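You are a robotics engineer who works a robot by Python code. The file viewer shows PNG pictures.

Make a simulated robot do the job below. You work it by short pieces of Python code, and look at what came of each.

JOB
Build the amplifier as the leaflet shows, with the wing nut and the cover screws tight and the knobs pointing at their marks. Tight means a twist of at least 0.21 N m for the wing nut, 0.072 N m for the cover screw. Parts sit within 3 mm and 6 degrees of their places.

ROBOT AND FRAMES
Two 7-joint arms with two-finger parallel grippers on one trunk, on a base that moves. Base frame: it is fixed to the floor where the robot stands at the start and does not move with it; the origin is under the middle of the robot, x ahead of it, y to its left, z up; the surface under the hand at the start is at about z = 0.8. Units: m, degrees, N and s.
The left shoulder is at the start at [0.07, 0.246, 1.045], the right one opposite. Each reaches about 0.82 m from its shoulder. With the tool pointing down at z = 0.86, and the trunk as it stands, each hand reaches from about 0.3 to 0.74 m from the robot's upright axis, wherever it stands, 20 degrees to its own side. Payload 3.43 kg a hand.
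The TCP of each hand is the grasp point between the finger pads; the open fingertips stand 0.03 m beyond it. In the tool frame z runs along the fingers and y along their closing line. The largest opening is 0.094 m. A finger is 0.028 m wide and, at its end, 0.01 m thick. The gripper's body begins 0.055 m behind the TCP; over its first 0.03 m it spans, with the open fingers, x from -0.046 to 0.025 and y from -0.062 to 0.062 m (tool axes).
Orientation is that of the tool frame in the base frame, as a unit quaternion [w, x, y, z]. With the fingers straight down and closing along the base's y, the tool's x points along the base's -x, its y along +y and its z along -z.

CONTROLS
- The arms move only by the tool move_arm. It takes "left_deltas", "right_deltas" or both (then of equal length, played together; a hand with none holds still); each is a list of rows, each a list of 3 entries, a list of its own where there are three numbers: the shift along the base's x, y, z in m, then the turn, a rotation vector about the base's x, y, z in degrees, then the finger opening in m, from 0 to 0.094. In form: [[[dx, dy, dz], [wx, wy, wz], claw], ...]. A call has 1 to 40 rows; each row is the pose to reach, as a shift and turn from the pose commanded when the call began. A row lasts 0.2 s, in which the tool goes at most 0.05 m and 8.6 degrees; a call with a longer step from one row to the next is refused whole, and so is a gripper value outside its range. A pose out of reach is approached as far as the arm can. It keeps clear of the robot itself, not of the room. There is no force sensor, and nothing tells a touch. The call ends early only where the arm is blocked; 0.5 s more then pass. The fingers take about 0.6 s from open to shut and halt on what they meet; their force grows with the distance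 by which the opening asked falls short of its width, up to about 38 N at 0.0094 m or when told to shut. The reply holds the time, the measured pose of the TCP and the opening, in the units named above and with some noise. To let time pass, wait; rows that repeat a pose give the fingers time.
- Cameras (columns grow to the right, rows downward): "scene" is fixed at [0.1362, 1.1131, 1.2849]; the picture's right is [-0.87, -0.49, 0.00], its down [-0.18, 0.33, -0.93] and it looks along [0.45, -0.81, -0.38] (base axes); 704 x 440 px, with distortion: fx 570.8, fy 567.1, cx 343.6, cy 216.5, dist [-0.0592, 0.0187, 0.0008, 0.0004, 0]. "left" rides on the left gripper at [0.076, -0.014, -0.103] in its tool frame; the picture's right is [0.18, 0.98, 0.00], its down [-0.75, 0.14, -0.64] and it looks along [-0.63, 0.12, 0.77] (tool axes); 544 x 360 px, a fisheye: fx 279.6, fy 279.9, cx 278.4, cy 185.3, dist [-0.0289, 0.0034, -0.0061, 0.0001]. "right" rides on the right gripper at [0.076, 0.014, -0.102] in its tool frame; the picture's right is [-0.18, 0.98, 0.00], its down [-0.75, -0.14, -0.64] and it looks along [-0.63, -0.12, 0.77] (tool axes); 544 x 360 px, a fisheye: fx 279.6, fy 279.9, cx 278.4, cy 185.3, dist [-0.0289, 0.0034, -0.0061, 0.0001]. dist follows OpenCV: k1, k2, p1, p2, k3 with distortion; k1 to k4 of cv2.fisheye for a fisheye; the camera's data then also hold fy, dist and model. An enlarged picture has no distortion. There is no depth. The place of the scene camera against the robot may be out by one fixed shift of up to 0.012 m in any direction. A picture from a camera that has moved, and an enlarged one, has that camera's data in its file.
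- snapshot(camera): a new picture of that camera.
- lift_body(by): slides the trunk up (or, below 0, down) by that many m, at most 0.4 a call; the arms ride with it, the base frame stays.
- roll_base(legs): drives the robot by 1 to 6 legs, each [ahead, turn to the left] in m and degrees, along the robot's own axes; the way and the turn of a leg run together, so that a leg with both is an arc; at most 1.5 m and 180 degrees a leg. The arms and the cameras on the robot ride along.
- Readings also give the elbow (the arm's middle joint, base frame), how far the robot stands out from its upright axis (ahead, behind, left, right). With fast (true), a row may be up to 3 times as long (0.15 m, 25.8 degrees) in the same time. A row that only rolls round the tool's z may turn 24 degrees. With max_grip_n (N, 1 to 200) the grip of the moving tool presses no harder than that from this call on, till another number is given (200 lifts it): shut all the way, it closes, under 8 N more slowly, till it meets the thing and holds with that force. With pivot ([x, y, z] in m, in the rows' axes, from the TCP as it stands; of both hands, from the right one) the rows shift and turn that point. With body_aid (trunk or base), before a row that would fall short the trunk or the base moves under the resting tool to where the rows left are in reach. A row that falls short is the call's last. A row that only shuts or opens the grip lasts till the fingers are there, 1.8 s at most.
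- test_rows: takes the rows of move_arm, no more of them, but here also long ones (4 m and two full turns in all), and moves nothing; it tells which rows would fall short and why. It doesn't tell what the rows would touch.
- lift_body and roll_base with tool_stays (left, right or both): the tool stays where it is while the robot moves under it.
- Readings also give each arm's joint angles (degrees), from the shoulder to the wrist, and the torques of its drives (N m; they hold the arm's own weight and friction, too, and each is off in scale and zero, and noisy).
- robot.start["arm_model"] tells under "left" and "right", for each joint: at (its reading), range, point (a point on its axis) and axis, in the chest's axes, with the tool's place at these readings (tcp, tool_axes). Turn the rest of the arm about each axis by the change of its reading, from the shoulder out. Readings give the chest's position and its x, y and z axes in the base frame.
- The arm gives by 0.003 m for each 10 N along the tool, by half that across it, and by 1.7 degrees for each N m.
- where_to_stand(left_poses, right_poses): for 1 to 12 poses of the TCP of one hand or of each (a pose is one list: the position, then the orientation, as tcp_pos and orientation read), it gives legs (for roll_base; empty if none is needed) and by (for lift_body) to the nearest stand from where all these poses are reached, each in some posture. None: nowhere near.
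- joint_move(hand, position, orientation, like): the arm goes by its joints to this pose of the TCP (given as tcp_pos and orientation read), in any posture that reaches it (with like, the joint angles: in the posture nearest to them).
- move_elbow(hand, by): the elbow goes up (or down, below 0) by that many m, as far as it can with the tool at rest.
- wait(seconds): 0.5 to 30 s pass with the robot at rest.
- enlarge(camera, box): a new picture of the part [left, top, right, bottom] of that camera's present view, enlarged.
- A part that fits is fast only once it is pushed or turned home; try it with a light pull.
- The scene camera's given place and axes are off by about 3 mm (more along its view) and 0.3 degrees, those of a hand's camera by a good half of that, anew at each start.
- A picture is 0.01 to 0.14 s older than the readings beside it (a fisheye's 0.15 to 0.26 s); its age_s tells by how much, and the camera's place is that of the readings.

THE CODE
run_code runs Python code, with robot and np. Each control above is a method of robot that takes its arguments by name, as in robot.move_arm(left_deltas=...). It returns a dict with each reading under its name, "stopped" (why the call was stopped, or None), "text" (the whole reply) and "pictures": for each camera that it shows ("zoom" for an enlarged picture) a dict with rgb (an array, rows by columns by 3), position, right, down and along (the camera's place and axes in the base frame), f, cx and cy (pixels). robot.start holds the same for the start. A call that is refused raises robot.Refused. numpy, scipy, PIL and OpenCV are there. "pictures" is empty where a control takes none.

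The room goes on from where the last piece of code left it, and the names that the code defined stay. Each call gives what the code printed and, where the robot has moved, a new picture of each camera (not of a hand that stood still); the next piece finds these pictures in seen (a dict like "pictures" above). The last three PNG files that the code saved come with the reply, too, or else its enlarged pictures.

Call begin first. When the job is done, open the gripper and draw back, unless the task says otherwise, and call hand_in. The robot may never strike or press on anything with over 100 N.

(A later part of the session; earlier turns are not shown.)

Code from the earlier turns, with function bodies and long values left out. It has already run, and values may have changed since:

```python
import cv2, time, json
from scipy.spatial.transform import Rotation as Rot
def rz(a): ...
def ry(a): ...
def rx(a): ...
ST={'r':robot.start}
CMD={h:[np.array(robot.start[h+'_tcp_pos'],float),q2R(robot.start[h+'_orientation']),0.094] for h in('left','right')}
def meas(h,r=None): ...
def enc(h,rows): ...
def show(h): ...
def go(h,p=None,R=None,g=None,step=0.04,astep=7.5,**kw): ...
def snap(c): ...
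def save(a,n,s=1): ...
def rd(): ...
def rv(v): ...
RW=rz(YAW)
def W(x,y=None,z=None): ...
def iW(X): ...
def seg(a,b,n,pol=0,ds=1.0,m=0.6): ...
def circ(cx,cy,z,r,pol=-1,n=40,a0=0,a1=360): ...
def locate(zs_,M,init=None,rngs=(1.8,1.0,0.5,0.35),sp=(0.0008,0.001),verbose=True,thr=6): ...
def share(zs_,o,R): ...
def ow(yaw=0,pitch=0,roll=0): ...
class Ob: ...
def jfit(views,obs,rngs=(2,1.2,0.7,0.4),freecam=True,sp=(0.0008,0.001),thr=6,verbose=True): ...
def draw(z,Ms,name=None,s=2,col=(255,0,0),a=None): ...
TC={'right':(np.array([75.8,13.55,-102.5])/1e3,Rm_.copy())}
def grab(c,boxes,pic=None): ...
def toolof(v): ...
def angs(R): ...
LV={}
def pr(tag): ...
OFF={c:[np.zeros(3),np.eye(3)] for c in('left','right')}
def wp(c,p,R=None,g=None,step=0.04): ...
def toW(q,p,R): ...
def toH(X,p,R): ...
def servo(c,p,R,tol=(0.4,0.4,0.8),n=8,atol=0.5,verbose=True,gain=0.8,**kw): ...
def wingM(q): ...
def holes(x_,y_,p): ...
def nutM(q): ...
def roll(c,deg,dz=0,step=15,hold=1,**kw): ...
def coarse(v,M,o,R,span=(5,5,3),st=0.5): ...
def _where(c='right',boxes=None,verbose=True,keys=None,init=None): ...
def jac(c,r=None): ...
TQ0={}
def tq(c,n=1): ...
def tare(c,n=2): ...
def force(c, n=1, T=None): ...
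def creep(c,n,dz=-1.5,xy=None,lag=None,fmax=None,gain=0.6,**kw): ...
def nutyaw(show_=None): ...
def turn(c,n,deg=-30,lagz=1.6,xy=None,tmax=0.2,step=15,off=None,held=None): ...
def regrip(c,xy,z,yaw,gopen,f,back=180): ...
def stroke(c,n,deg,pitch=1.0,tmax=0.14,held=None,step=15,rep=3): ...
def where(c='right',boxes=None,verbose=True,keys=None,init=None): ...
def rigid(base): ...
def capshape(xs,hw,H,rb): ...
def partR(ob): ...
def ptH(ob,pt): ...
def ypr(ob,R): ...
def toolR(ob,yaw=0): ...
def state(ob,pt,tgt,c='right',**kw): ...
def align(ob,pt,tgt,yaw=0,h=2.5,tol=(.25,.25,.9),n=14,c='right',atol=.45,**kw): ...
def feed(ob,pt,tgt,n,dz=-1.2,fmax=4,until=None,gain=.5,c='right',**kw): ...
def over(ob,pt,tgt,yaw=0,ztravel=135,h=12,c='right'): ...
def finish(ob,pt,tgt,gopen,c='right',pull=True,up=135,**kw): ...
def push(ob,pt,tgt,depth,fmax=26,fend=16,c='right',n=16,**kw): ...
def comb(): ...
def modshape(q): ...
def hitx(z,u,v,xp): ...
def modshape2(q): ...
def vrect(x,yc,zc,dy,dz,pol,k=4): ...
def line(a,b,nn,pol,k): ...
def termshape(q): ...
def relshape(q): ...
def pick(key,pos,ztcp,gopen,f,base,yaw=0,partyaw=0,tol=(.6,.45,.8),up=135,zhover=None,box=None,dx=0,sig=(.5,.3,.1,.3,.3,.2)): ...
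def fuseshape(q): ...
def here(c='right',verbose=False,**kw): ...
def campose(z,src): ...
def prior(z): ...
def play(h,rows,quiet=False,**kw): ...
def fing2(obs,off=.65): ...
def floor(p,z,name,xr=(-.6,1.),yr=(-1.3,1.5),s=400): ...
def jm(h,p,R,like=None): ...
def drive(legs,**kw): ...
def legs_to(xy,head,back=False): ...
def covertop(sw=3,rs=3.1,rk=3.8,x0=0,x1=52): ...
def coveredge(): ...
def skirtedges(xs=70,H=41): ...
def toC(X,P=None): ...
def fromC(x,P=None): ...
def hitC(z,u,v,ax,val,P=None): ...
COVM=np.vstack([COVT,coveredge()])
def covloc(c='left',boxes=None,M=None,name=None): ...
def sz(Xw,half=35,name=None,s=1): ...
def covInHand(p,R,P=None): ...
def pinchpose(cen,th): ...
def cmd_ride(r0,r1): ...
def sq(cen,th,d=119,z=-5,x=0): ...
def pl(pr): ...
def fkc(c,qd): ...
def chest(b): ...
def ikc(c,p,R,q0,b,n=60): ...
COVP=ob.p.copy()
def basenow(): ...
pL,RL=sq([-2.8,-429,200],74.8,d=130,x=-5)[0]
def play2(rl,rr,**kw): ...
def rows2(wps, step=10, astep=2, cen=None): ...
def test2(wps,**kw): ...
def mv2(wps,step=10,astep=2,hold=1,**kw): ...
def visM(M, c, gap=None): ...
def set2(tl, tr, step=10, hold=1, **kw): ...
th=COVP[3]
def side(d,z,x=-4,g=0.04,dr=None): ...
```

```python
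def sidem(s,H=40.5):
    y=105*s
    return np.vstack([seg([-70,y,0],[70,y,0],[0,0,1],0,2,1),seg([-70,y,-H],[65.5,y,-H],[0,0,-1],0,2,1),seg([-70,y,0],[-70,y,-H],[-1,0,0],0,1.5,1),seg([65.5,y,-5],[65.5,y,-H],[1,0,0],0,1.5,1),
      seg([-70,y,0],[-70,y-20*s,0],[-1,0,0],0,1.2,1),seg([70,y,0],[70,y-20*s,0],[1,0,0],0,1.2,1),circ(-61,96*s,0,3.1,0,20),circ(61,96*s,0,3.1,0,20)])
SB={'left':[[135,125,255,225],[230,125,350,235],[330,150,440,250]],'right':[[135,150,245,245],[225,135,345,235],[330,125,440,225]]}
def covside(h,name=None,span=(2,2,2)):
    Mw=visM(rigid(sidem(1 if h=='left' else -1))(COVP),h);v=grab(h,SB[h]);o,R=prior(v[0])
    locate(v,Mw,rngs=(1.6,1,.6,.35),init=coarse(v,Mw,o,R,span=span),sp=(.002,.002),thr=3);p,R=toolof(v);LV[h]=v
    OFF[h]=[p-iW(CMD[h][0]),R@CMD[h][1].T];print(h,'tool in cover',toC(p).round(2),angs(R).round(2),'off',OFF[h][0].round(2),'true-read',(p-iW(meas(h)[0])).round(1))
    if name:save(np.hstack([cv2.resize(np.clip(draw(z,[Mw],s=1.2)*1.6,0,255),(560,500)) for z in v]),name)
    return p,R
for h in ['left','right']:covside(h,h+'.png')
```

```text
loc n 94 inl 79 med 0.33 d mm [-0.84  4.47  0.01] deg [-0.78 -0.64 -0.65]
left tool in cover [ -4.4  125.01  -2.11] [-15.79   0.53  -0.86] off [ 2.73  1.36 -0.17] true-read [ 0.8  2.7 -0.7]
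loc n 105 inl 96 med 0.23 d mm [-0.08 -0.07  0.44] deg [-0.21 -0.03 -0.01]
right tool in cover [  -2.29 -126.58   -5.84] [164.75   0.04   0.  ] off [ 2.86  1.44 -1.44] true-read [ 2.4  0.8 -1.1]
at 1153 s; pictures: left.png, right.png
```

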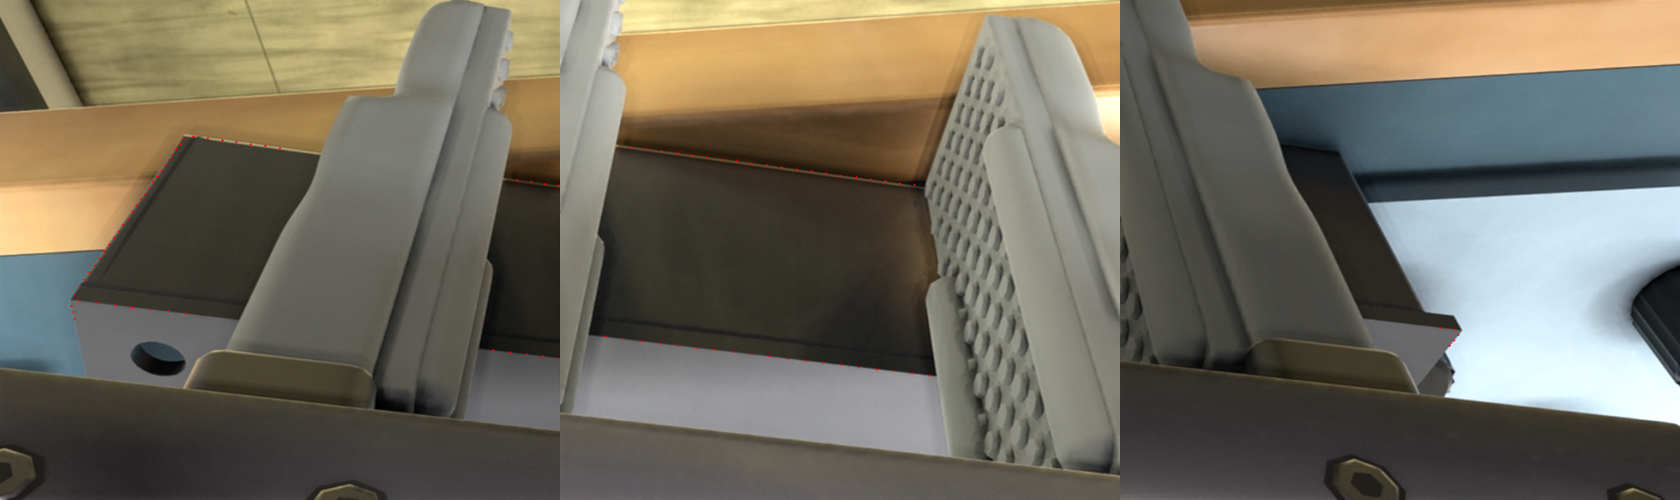

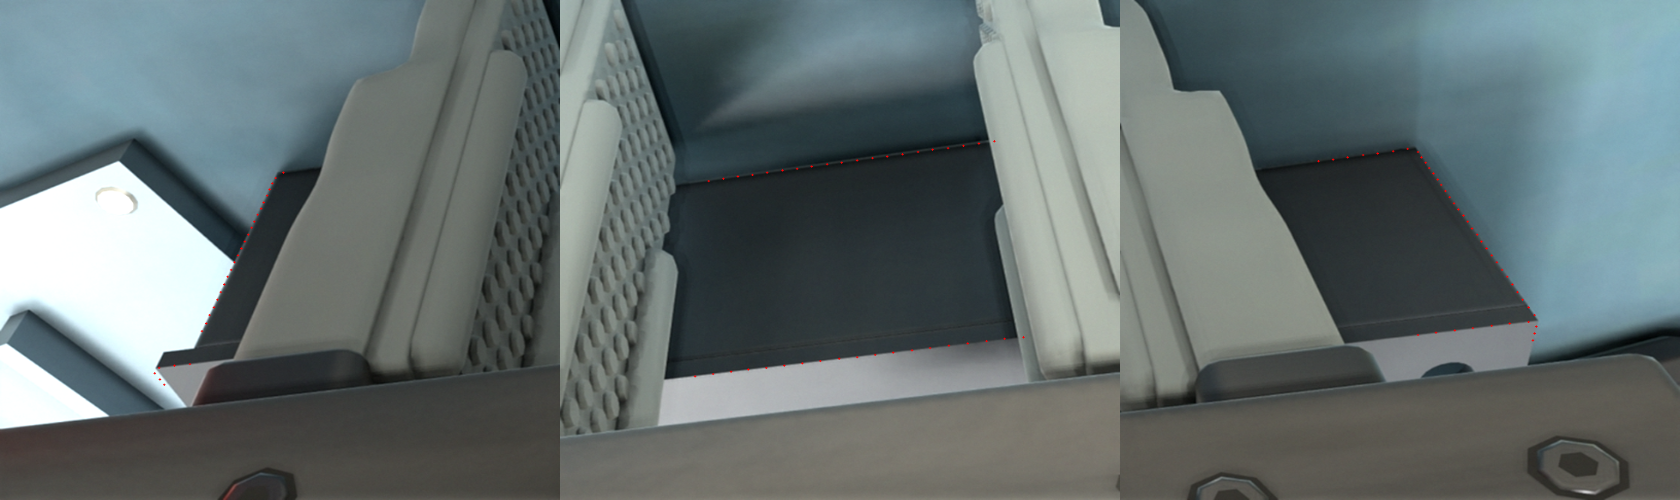

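```python
def sidem(s,H=39.5,xb=65.5,xp=70,xf=-70,Y=105):
    y=Y*s;ln=lambda a,b,n,k:line(a,b,n,0,k)
    return np.vstack([ln([xf,y,0],[xp,y,0],[0,0,1],60),ln([xf,y,-H],[xb,y,-H],[0,0,-1],60),ln([xf,y,0],[xf,y,-H],[-1,0,0],22),ln([xb,y,-4],[xb,y,-H],[1,0,0],22),
      ln([xf,y,0],[xf,y-16*s,0],[-1,0,0],12),ln([xp,y,0],[xp,y-16*s,0],[1,0,0],12),circ(-61,96*s,0,3.1,0,20),circ(61,96*s,0,3.1,0,20)])
def visI(M,c,gap=None,m=1.0):
    p,R=iW(CMD[c][0])+OFF[c][0],RW.T@OFF[c][1]@CMD[c][1];t=TC[c][0]*1e3;X=(M[:,:3]-p)@R;g=(gap if gap is not None else meas(c)[2])*500;ok=np.ones(len(M),bool)
    for s in np.linspace(0.02,0.995,150):
        Y=t+(X-t)*s;ay=abs(Y[:,1])
        ok&=~((abs(Y[:,0])<13+m)&(Y[:,2]<30+m)&(ay>g-m)&(ay<g+m+np.where(Y[:,2]>15,10,14.5)))
        ok&=~((Y[:,2]<-54)&(Y[:,0]<25)&(ay<64))
    return ok
def visM(M,c,gap=None):return M[visI(M,c,gap)]
TR={'left':np.array([1.8,0.2,-0.7]),'right':np.array([1.2,-0.2,-1.3])}
for h in TR:
    s=1 if h=='left' else -1
    OFF[h]=[iW(meas(h)[0])+TR[h]-iW(CMD[h][0]),meas(h)[1]@CMD[h][1].T]
    v=LV[h];t,r=TC[h];o,Rf=prior(v[0]);share(v,W(iW(meas(h)[0])+TR[h])+Rf@r.T@t,Rf)
    ok=visI(rigid(sidem(s))(COVP),h)
    ob=Ob(lambda q,s=s,ok=ok:rigid(sidem(s,*q))(COVP)[ok],np.array([39.5,65.5,70,-70,105.]),(2,2,1,.05,.05))
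    jfit([v],{'m':ob},freecam=True,sp=(.002,.0015),thr=3,rngs=(2,1.2,.7,.4))
    p,R=toolof(v);print(h,toC(p).round(2),angs(R).round(2),(p-iW(meas(h)[0])).round(1))
    save(np.hstack([cv2.resize(np.clip(draw(z,[ob.M()],s=1.2)*1.6,0,255),(560,500)) for z in v]),h+'.png')
```

```text
m [ 41.06  65.56  69.55 -69.93 104.96] n 142 inl 112
  cam d [0.77 1.49 0.51] [-0.07  0.   -0.04]
left [ -5.22 124.41  -2.46] [-15.19  -0.23  -0.26] [ 1.1  1.7 -1.1]
m [ 40.58  65.77  69.75 -70.   105.  ] n 97 inl 87
  cam d [ 0.08 -0.26  0.62] [-0.14 -0.04 -0.05]
right [  -2.26 -126.78   -5.64] [164.7    0.04  -0.07] [ 2.6  0.8 -0.9]
at 1153 s; pictures: left.png, right.png
```

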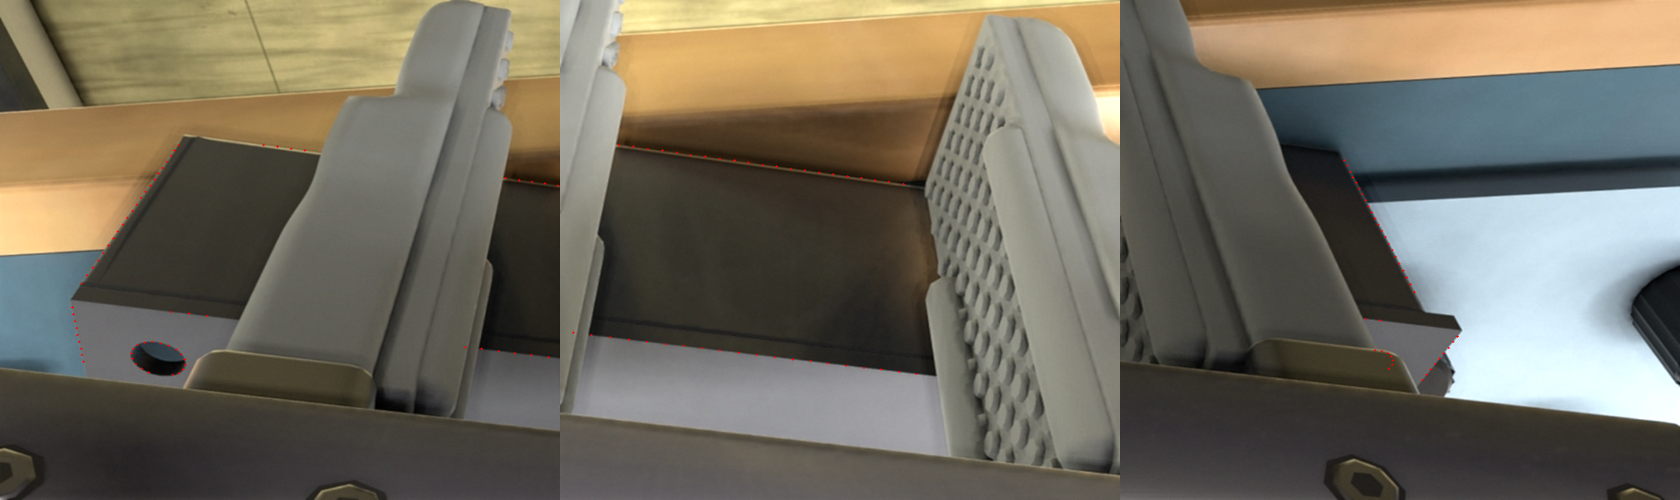

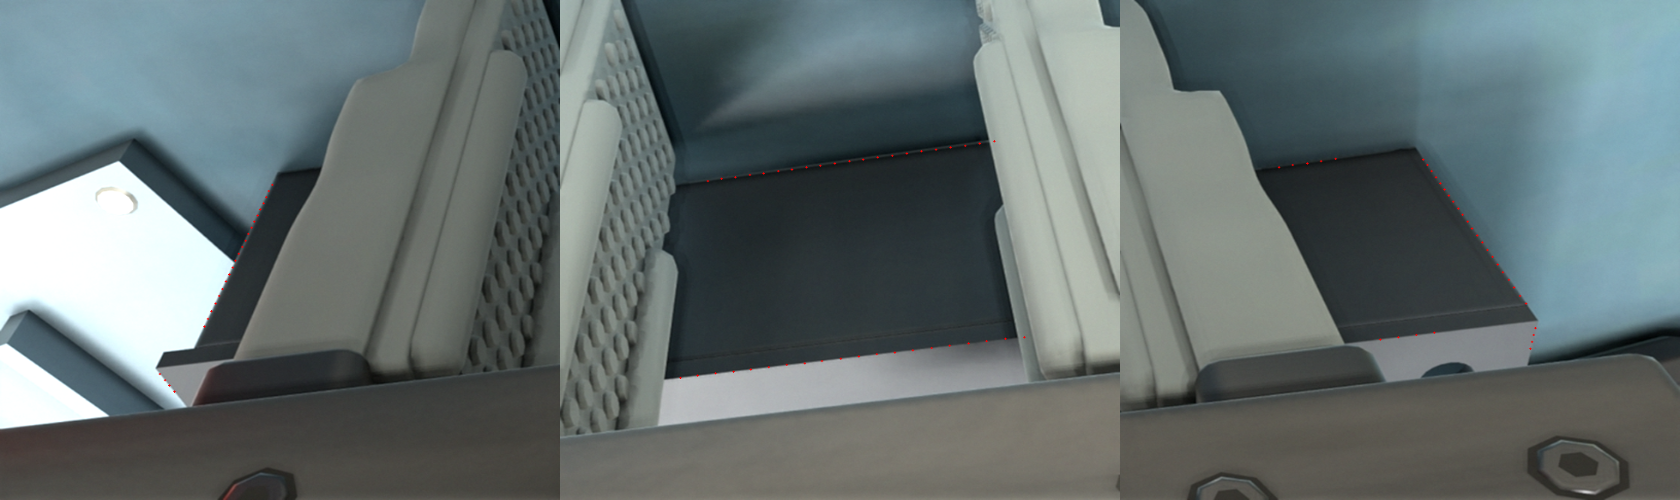

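```python
sidem.__defaults__=(40.8,65.7,69.8,-70,105)
for h in TR:
    p,R=toolof(LV[h]);OFF[h]=[p-iW(CMD[h][0]),np.eye(3)]
set2(*side(121.5,-3),step=2);rd()
def tq2(n=2):
    T=[[ST['r'][h+'_joint torques'] for h in('left','right')]]
    for i in range(n-1):r=rd();T.append([r[h+'_joint torques'] for h in('left','right')])
    return np.mean(T,0)
def tare2(n=3):T=tq2(n);TQ0['left'],TQ0['right']=T
def F2(n=2,th_=None):
    T=tq2(n);a=angs(CMD['left'][1])[0]+90;o=[]
    for k,h in enumerate(('left','right')):
        F=force(h,T=T[k]);e=RW.T@(meas(h)[0]-CMD[h][0])*1e3;o.append(np.r_[rz(-a)@F[:3],F[3]]);print('  ',h,'F',o[-1].round(1),'lag',(rz(-a)@e).round(1),end='')
    print();return o
def sqz(d):
    a=angs(CMD['left'][1])[0]+90;u=RW@rz(a)@np.array([0,d/1e3,0])
    rl=[(CMD['left'][0]-u,*CMD['left'][1:])]*2;rr=[(CMD['right'][0]+u,*CMD['right'][1:])]*2;return play2(rl,rr)
tare2();F2()
for i in range(5):
    sqz(1.3);rd();o=F2()
    if abs(o[0][1])>20 or abs(o[1][1])>20:break
for h in ['left','right']:covside(h,h+'.png');show(h)
```

```text
left F [-0.  -0.1  0.2 -0. ] lag [-0.5 -1.4 -1.8]   right F [-0.1 -0.1 -0.2  0. ] lag [ 2.7 -0.6 -0.5]
   left F [-0.1  0.   0.   0. ] lag [-0.1  0.3 -0.7]   right F [ 0.1 -0.2 -0.3 -0. ] lag [ 1.4 -1.8  1.1]
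   left F [ 1.  -2.6 -0.5 -0.1] lag [-0.2 -0.8  0.3]   right F [-0.3  3.1 -1.4 -0. ] lag [ 1.4 -2.8  0.9]
   left F [-0.6 -5.3 -0.8 -0. ] lag [-0.2  0.4  0.3]   right F [ 0.7  7.  -0.9 -0. ] lag [ 1.4 -4.   0.9]
   left F [-1.3 -9.8 -2.  -0.1] lag [-0.2  1.8  0.3]   right F [ 0.6 11.3  1.  -0. ] lag [-0.7 -4.2  1.3]
   left F [ -1.7 -13.3  -2.   -0. ] lag [-0.3  3.1  0.3]   right F [ 0.2 14.3  1.1  0. ] lag [-1.1 -5.5  1.4]
loc n 159 inl 131 med 0.41 d mm [ 0.06  2.85 -0.98] deg [-0.37  0.02 -0.11]
left tool in cover [ -3.11 120.3   -2.91] [-15.37  -0.3   -0.56] off [-1.79  2.66 -0.43] true-read [ 1.3  2.1 -0.7]
left t 1164.8 p [ 0.3875 -0.3153  0.8375] err mm [-3.1  0.2  0.3] aerr [ 0.01  0.11 -0.14] gap 0.0398 q [140.9, -14.2, 53.8, 107.4, -21.7, -50.4, 89.8]
loc n 156 inl 123 med 0.44 d mm [ 2.65  0.16 -1.75] deg [-0.37  0.55  0.33]
right tool in cover [  -3.51 -120.27   -1.65] [164.99   0.21   0.2 ] off [8.27 0.5  0.11] true-read [ 3.3  3.1 -1.3]
right t 1164.8 p [ 0.6229 -0.356   0.8393] err mm [ 5.3 -2.   1.4] aerr [-0.02 -0.23 -0.03] gap 0.0397 q [129.7, -2.7, 21.9, 81.3, -3.2, -60.0, -133.4]
at 1165 s; pictures: scene, right, left, left.png, right.png
```

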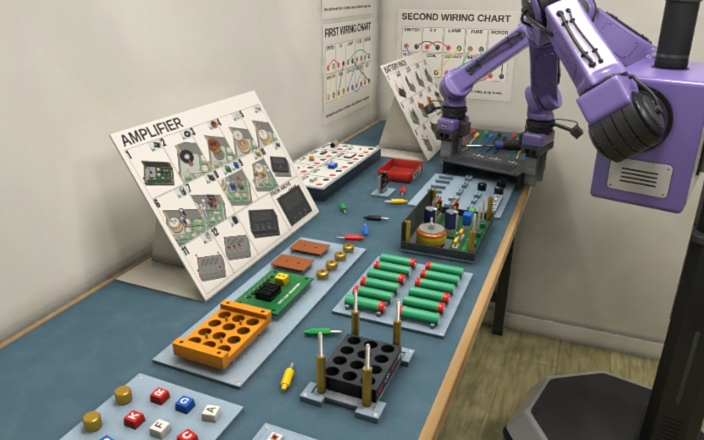

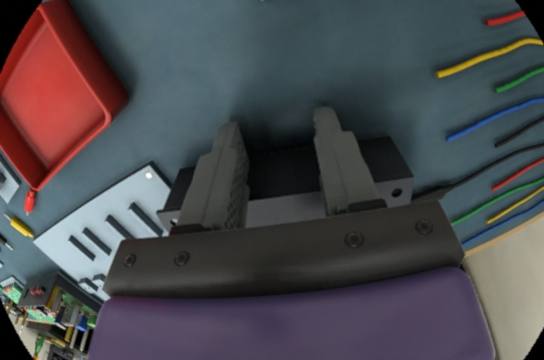

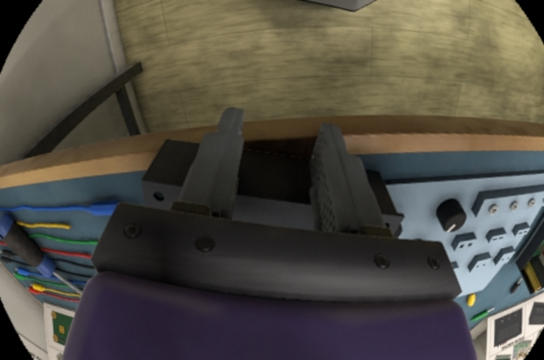

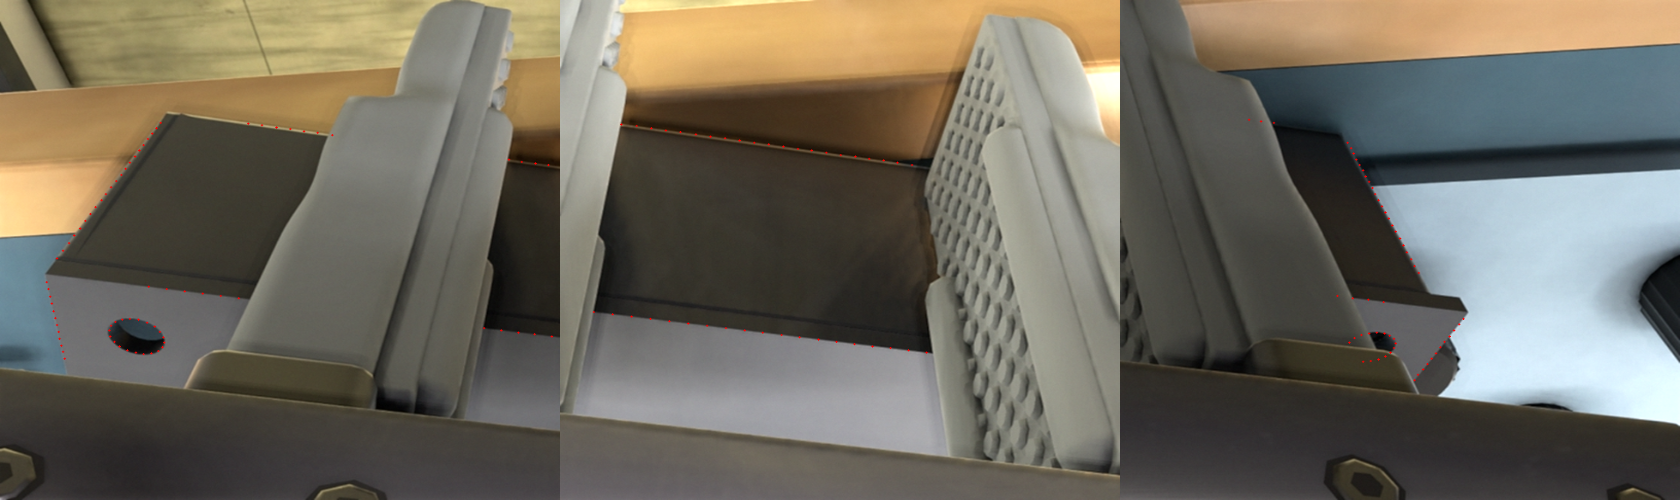

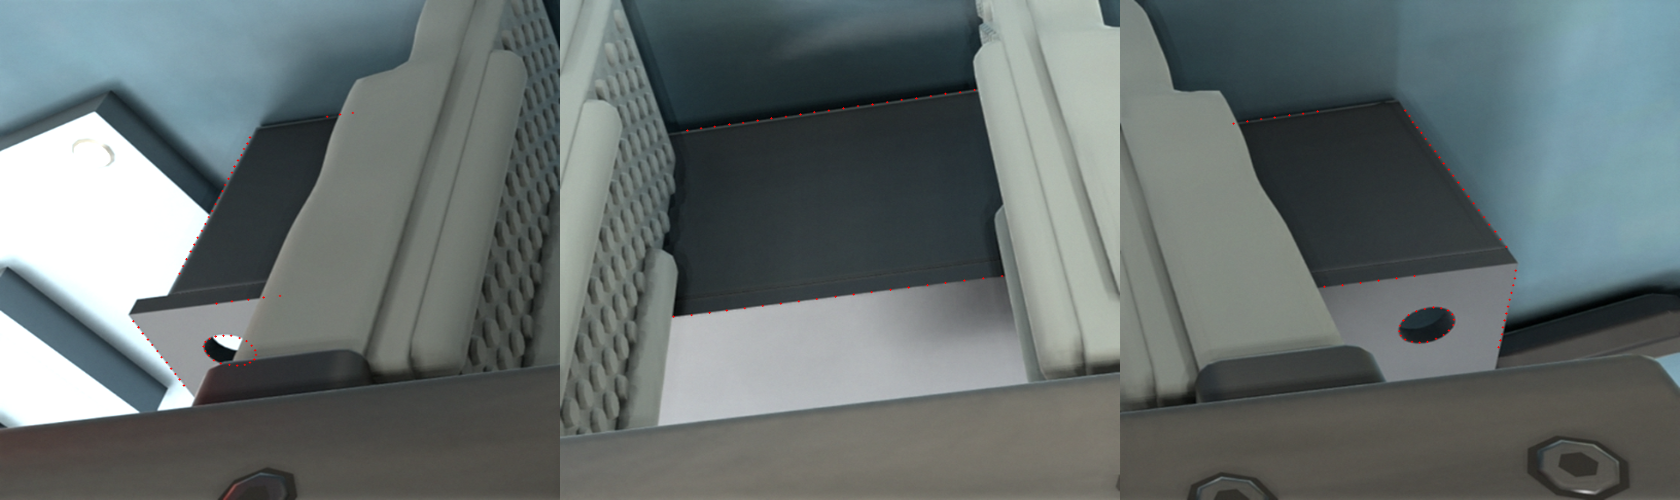

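```python
sqz(1.3);rd();F2();sqz(1.3);rd();F2()
def cih(h,name=None):
    # cover pose in the hand: tool pose in the cover frame
    s=1 if h=='left' else -1;v=grab(h,SB[h]);t,r=TC[h];p0,R0_=CIH[h]
    P0=np.zeros(6);share(v,W(p0)+R0_@t,R0_@r)
    ob=Ob(rigid(sidem(s)[VI[h]]),np.zeros(6),(2,2,2,1,1,1));jfit([v],{'m':ob},freecam=False,rngs=(1.5,.8,.5,.3),thr=3,verbose=False)
    Q=rz(ob.p[3])@ry(ob.p[4])@rx(ob.p[5]);p=Q.T@(p0-ob.p[:3]);R=RW@Q.T@RW.T@R0_;print('  ',h,'tool in cover',p.round(2),angs(R).round(2))
    if name:save(np.hstack([cv2.resize(np.clip(draw(z,[ob.M()],s=1.2)*1.6,0,255),(560,500)) for z in v]),name)
    CIH[h]=(p,R);return p,R
CIH={};VI={}
for h in TR:
    p,R=toolof(LV[h]);CIH[h]=(toC(p),rz(-COVP[3])@R)
    VI[h]=visI(rigid(sidem(1 if h=='left' else -1))(COVP),h,m=2.2)
    cih(h)
mv2([(0,0,6,0)],step=2);rd();F2()
for h in TR:cih(h)
r=robot.roll_base(legs=[[0,1.0]]);print(r['stopped'],r['robot x, y, heading']);r0=ST['r'];ST['r']=r
print([ (np.array(r[h+'_joint torques'])-r0[h+'_joint torques']).round(2) for h in TR]);print([ (np.array(r[h+'_joint angles'])-r0[h+'_joint angles']).round(2) for h in TR])
for h in TR:cih(h)
sz([0,-425,20],45,'a.png')
```

```text
left F [ -1.  -15.8  -5.2  -0. ] lag [-0.3  4.4  0.3]   right F [-0.4 18.2  0.6  0. ] lag [ 1.2 -6.6  0.2]
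   left F [ -1.5 -19.4  -5.3   0. ] lag [-0.3  5.7  0.3]   right F [ 0.9 20.8  0.9  0. ] lag [ 1.1 -7.8  0.2]
   left tool in cover [ -3.14 120.19  -2.97] [-90.14  -0.19  -0.56]
   right tool in cover [  -3.44 -120.21   -1.52] [90.25 -0.03  0.3 ]
   left F [ -1.1 -22.4   2.9  -0.1] lag [-1.   5.6 -3. ]   right F [ 1.2 22.1  1.1 -0.1] lag [ 1.4 -7.9  0.1]
   left tool in cover [ -3.13 120.15  -2.74] [-90.24  -1.02  -0.53]
   right tool in cover [  -3.54 -120.16   -1.71] [90.04  0.49  0.23]
None [0.0799, -0.1863, -6.6]
[array([-0.42, -0.17,  0.29,  0.25,  0.15, -0.09, -0.02]), array([ 0.26,  0.56,  0.13, -0.34,  0.  ,  0.  , -0.04])]
[array([0. , 0.1, 0. , 0. , 0. , 0. , 0. ]), array([ 0. ,  0. ,  0. , -0.1,  0.1, -0.2,  0. ])]
   left tool in cover [ -3.17 120.14  -2.74] [-90.21  -1.03  -0.47]
   right tool in cover [  -3.69 -120.1    -1.77] [89.9   0.48  0.08]
at 1171 s; pictures: scene, right, left, a.png
```

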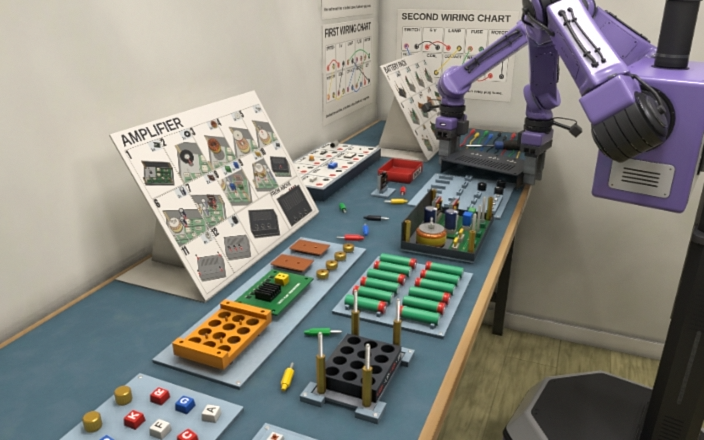

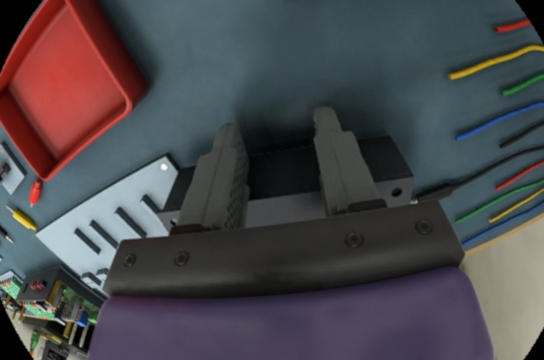

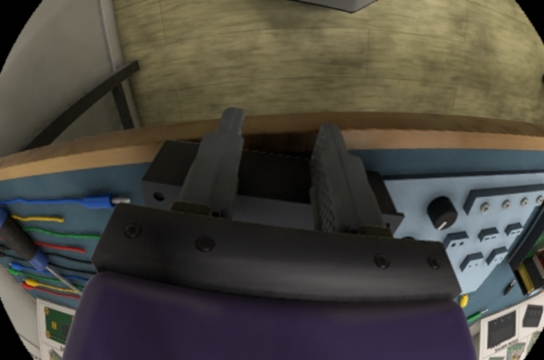

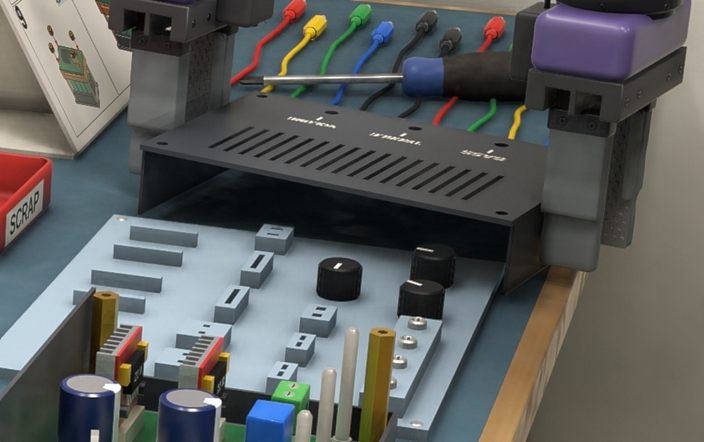

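```python
def ride(r0,r1):
    C0,C1=np.array(r0['chest axes']).T,np.array(r1['chest axes']).T
    a=np.degrees(np.arctan2(C1[1,0],C1[0,0])-np.arctan2(C0[1,0],C0[0,0]));Q=rz(a);o0,o1=np.array(r0['chest position']),np.array(r1['chest position']);o1[2]=o0[2]
    for h in ('left','right'):CMD[h][0]=o1+Q@(CMD[h][0]-o0);CMD[h][1]=Q@CMD[h][1]
ride(r0,r);F2()
mv2([(0,0,2,0)],step=2);rd();F2()
for h in TR:cih(h)
```

```text
left F [ -1.  -21.5   2.7  -0.1] lag [-0.4  6.2 -3.4]   right F [ 1.3 21.6  1.4 -0.1] lag [ 0.6 -9.1  0.4]
   left F [ -0.7 -20.7   3.   -0.1] lag [ 0.2  5.7 -2. ]   right F [ 1.2 20.6  0.9 -0.1] lag [ 1.1 -8.5 -0.3]
   left tool in cover [ -3.14 120.19  -2.7 ] [-90.22  -1.11  -0.5 ]
   right tool in cover [  -3.9  -120.     -1.93] [89.73  0.56 -0.16]
at 1173 s; pictures: scene, 4874_zoom.png, 4875_zoom.png, 4876_zoom.png
```

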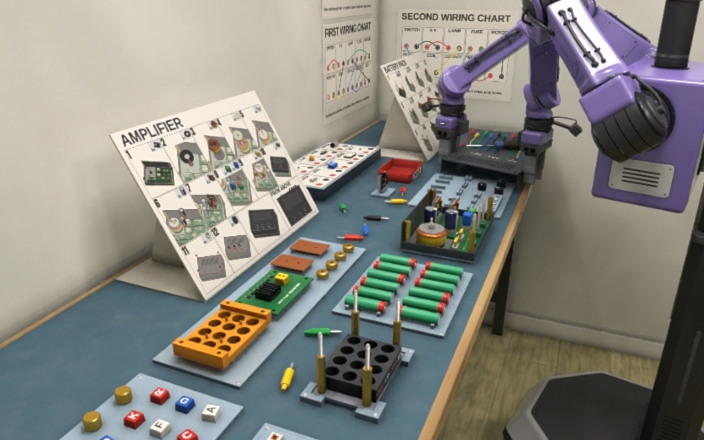

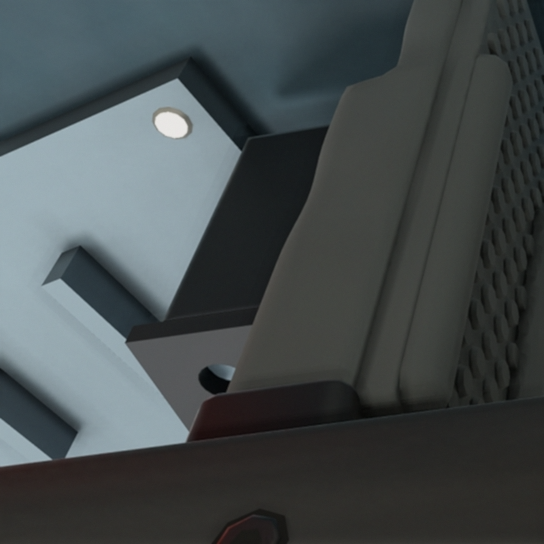

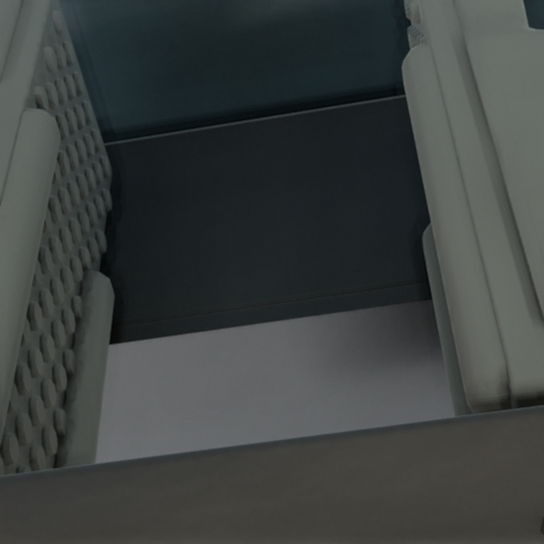

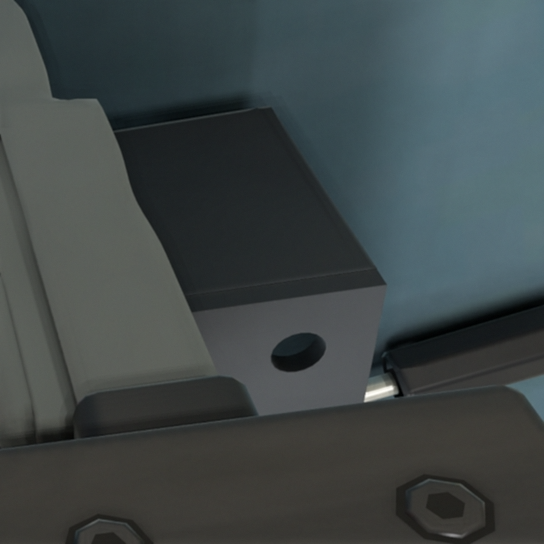

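```python
mid=lambda:iW((CMD['left'][0]+CMD['right'][0])/2)
print(mid(),angs(CMD['left'][1]))
test2([(0,0,38,0),(10,30,38,-36),(30,80,38,-72),(60,150,90,-108)])
mv2([(0,0,36,0)],step=5);rd();F2(1)
for h in TR:cih(h)
mv2([(3,12,0,-15)],step=5,astep=1.5);rd();F2(1)
for h in TR:cih(h)
sz([0,-425,60],55,'a.png')
```

```text
[  -3.5669 -426.502    45.5496] [-14.0916  -0.       0.    ]
every row is in reach
   left F [ -0.7 -22.4   3.5  -0.1] lag [ 1.3  6.2 -3.7]   right F [ 0.7 21.5  1.3 -0. ] lag [ 1.4 -8.5  0.4]
   left tool in cover [ -3.1  120.14  -2.56] [-90.26  -1.79  -0.55]
   right tool in cover [  -3.86 -119.96   -1.97] [89.77  0.66 -0.13]
   left F [ -1.2 -22.9   2.5  -0.2] lag [-0.8  6.  -5.1]   right F [ 1.  22.7 -0.1 -0.1] lag [ 1.1 -8.2  1.7]
   left tool in cover [ -3.15 120.18  -2.44] [-90.21  -1.96  -0.46]
   right tool in cover [  -3.88 -119.99   -1.89] [89.74  0.54 -0.1 ]
at 1179 s; pictures: scene, right, left, a.png
```

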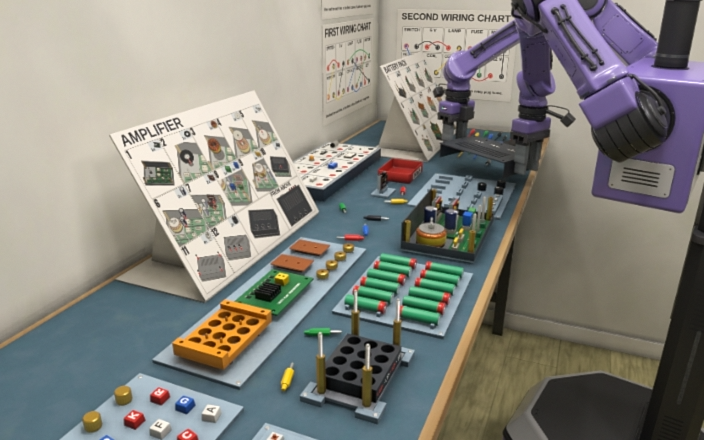

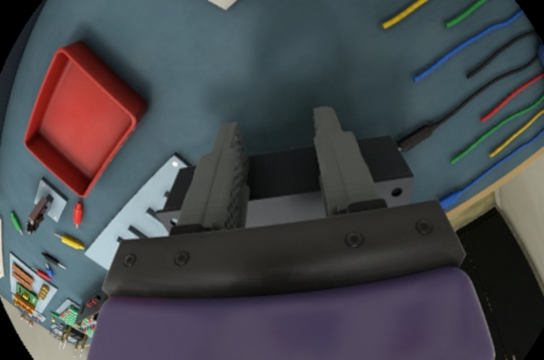

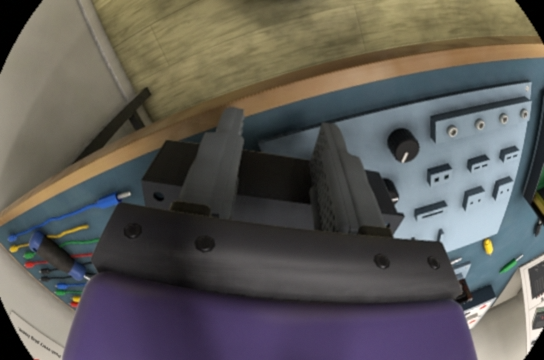

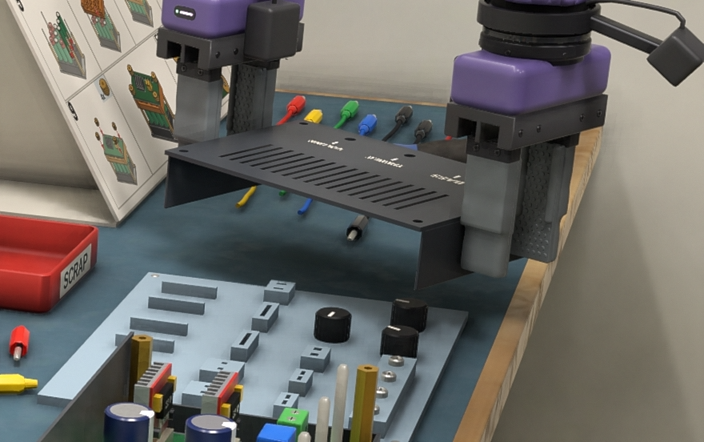

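```python
def rel2(dl,dr,yl=0,yr=0,hold=1):
    rl=[(CMD['left'][0]+RW@np.array(dl,float)/1e3,rz(yl)@CMD['left'][1],CMD['left'][2])]*(1+hold);rr=[(CMD['right'][0]+RW@np.array(dr,float)/1e3,rz(yr)@CMD['right'][1],CMD['right'][2])]*(1+hold)
    return play2(rl,rr)
rel2([0,0,3.5],[0,0,0])
def chk():
    rd();F2(1);ok=True
    for h in TR:
        p,R=cih(h);ok&=abs(p[2]+2)<4 and abs(abs(p[1])-120)<1.5
    a=angs(CMD['left'][1])[0]+90;u=RW@rz(a)@np.array([0,1,0]);s=((meas('left')[0]-CMD['left'][0])-(meas('right')[0]-CMD['right'][0]))@u*1e3
    print('mid',mid().round(1),'th',round(a,1),'squeeze mm',round(s,1));return ok and 9<s<22
chk()
for w in [(7,18,0,-21),(10,25,0,-24),(10,25,10,-24)]:
    r=mv2([w],step=5,astep=1.5)
    if r['stopped'] or not chk():break
sz([0,-380,60],65,'a.png')
```

```text
left F [ -1.5 -23.1   1.4  -0.1] lag [-1.2  6.4 -3.9]   right F [ 0.6 22.7  0.3 -0.1] lag [ 1.2 -8.1  1.5]
   left tool in cover [ -3.16 120.17  -2.76] [-90.19  -0.77  -0.45]
   right tool in cover [  -3.87 -119.99   -1.57] [89.76 -0.66 -0.08]
mid [  -0.6 -414.5   83.3] th 60.9 squeeze mm 14.5
   left F [ -2.6 -24.    1.7  -0.2] lag [ 0.6  5.7 -3. ]   right F [ 1.1 23.6 -0.8 -0.1] lag [ 1.7 -7.8 -2.2]
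   left tool in cover [ -3.38 120.01  -3.05] [-89.97  -0.12  -0.23]
   right tool in cover [  -3.83 -120.02   -1.44] [89.77 -0.86 -0.  ]
mid [   6.4 -396.5   83.3] th 39.9 squeeze mm 13.5
   left F [ -3.  -25.7   3.9  -0.2] lag [ 1.6  6.2 -4. ]   right F [ 0.3 23.1 -3.1  0. ] lag [ 1.  -7.9 -2.2]
   left tool in cover [ -3.4  119.99  -3.06] [-89.89  -0.13  -0.23]
   right tool in cover [  -3.73 -120.03   -1.55] [89.99 -0.32  0.07]
mid [  16.4 -371.5   83.3] th 15.9 squeeze mm 14.2
   left F [ -2.8 -29.7   6.6  -0.2] lag [ 2.4  6.5 -2.3]   right F [ 0.9 24.4 -5.7  0. ] lag [ 1.5 -6.5 -1.5]
   left tool in cover [ -3.64 119.91  -3.16] [-89.52  -0.16  -0.04]
   right tool in cover [  -3.66 -120.01   -1.33] [90.03 -1.08  0.14]
mid [  26.4 -346.5   93.3] th -8.1 squeeze mm 13.1
at 1193 s; pictures: scene, right, left, a.png
```

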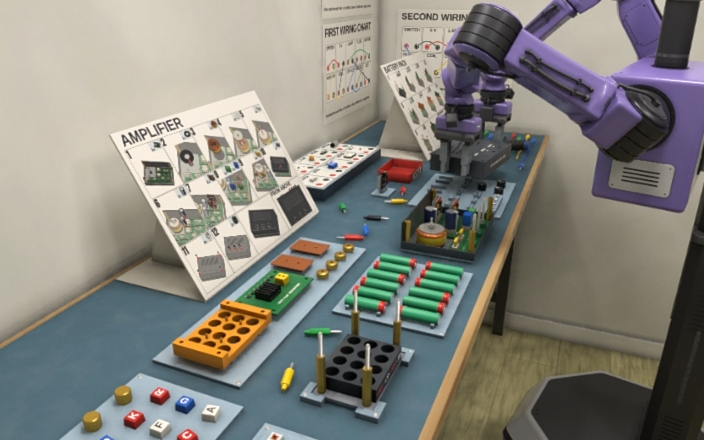

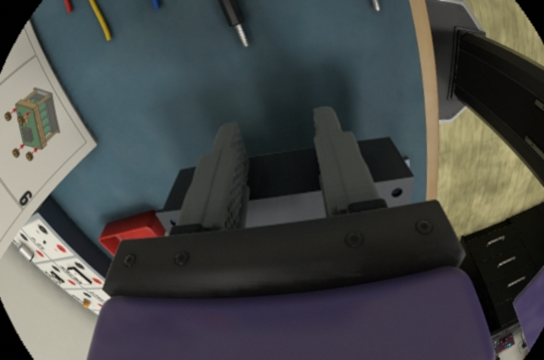

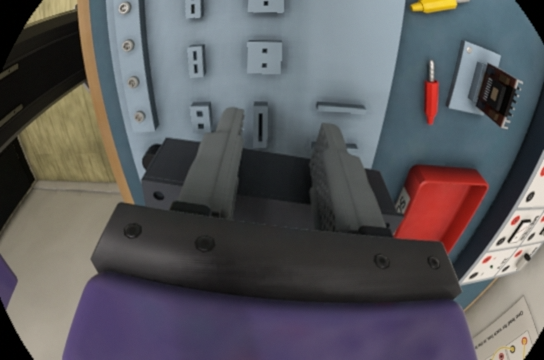

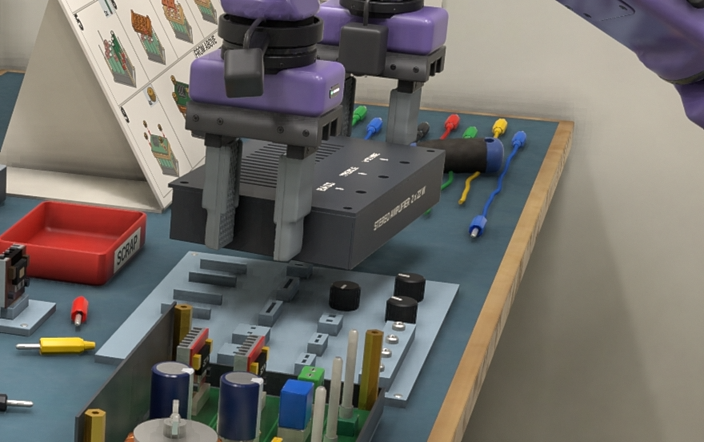

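```python
b=basenow();tgt=np.r_[b[0],b[1],0]+rz(-33)@(np.array([-4,0,0])-np.r_[b[0],b[1],0]);print(b,tgt)
a=angs(CMD['left'][1])[0]+90;d=tgt-mid()
W2=[(0,0,42,0),(d[0],d[1],42,-33-a)]
test2(W2+[(d[0],d[1],-35,-33-a)])
r=mv2(W2,step=6,astep=1.5);ok=chk()
if ok and not r['stopped']:
    r0=ST['r'];r=robot.roll_base(legs=[[0,16.0]]);ST['r']=r;ride(r0,r);print(r['stopped'],r['robot x, y, heading']);ok=chk()
sz([0,-150,60],75,'a.png')
```

```text
(np.float64(-414.00718129962814), np.float64(-243.30752933753786), -12.399999999999999, 1.0512) [  62.3686 -262.5586    0.    ]
every row is in reach
   left F [  1.6 -30.9   9.5  -0.1] lag [ 1.1  9.9 -2.8]   right F [ 0.5 24.8 -3.8  0.2] lag [-0.2 -4.5 -4.7]
   left tool in cover [ -3.53 119.99  -3.42] [-89.66   1.    -0.14]
   right tool in cover [  -3.81 -119.94   -1.02] [89.92 -2.63 -0.  ]
mid [  62.4 -262.6  135.3] th -33.0 squeeze mm 14.4
None [0.0803, -0.1842, 9.8]
   left F [  2.1 -29.7   8.9  -0.1] lag [ 2.9  8.6 -2.2]   right F [ 0.  23.6 -3.5  0.2] lag [-0.2 -6.4 -4. ]
   left tool in cover [ -3.2  120.15  -3.24] [-89.9    0.79  -0.41]
   right tool in cover [  -3.81 -119.95   -1.02] [89.95 -2.71  0.01]
mid [  48.3 -127.1  135.3] th -16.7 squeeze mm 15.0
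at 1201 s; pictures: scene, right, left, a.png
```

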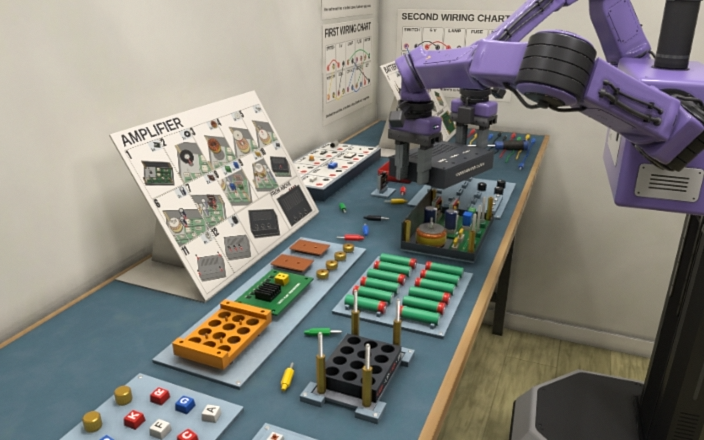

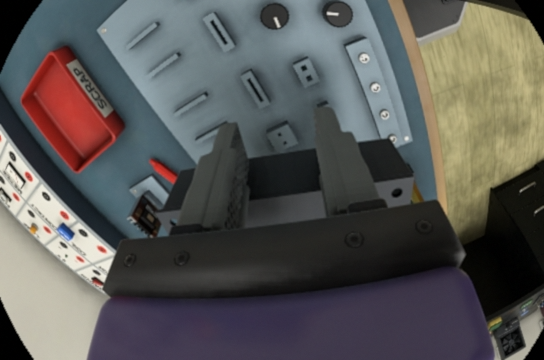

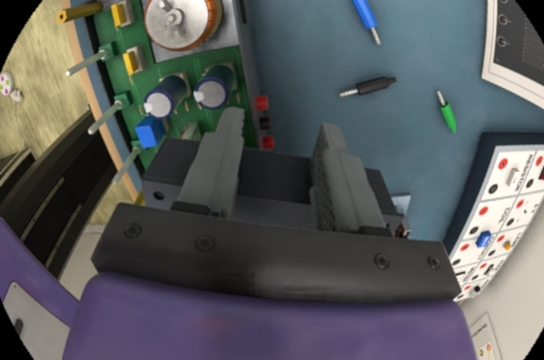

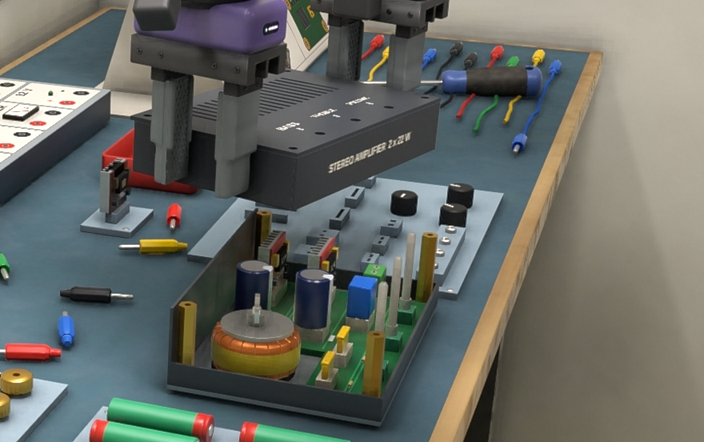

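```python
rel2([0,0,-1],[0,0,4.5]);ok=chk()
r0=ST['r'];r=robot.roll_base(legs=[[0,16.4]]);ST['r']=r;ride(r0,r);print(r['stopped'],r['robot x, y, heading']);ok=chk()
sz([0,0,70],55,'a.png')
for h in ['left','right']:save(snap(h)['rgb'],h+'.png',2)
```

```text
left F [  1.5 -29.7   9.   -0.1] lag [ 2.4  8.8 -2.4]   right F [ 0.6 23.5 -3.7  0.1] lag [ 1.  -5.5 -3.4]
   left tool in cover [ -3.21 120.14  -2.84] [-89.91  -0.63  -0.41]
   right tool in cover [  -3.86 -119.96   -1.45] [89.87 -1.14  0.  ]
mid [  48.3 -127.1  137. ] th -16.7 squeeze mm 14.4
None [0.0749, -0.1816, 26.2]
   left F [  2.1 -29.3   9.1  -0.1] lag [ 2.   7.2 -1.4]   right F [ 0.3 22.9 -3.7  0.3] lag [-0.2 -5.6 -4.1]
   left tool in cover [ -3.31 120.17  -2.85] [-89.79  -0.53  -0.31]
   right tool in cover [  -3.69 -120.02   -1.47] [90.14 -0.83  0.11]
mid [ -2.4  -0.9 137. ] th -0.3 squeeze mm 12.8
at 1204 s; pictures: scene, right, left, a.png, left.png, right.png
```

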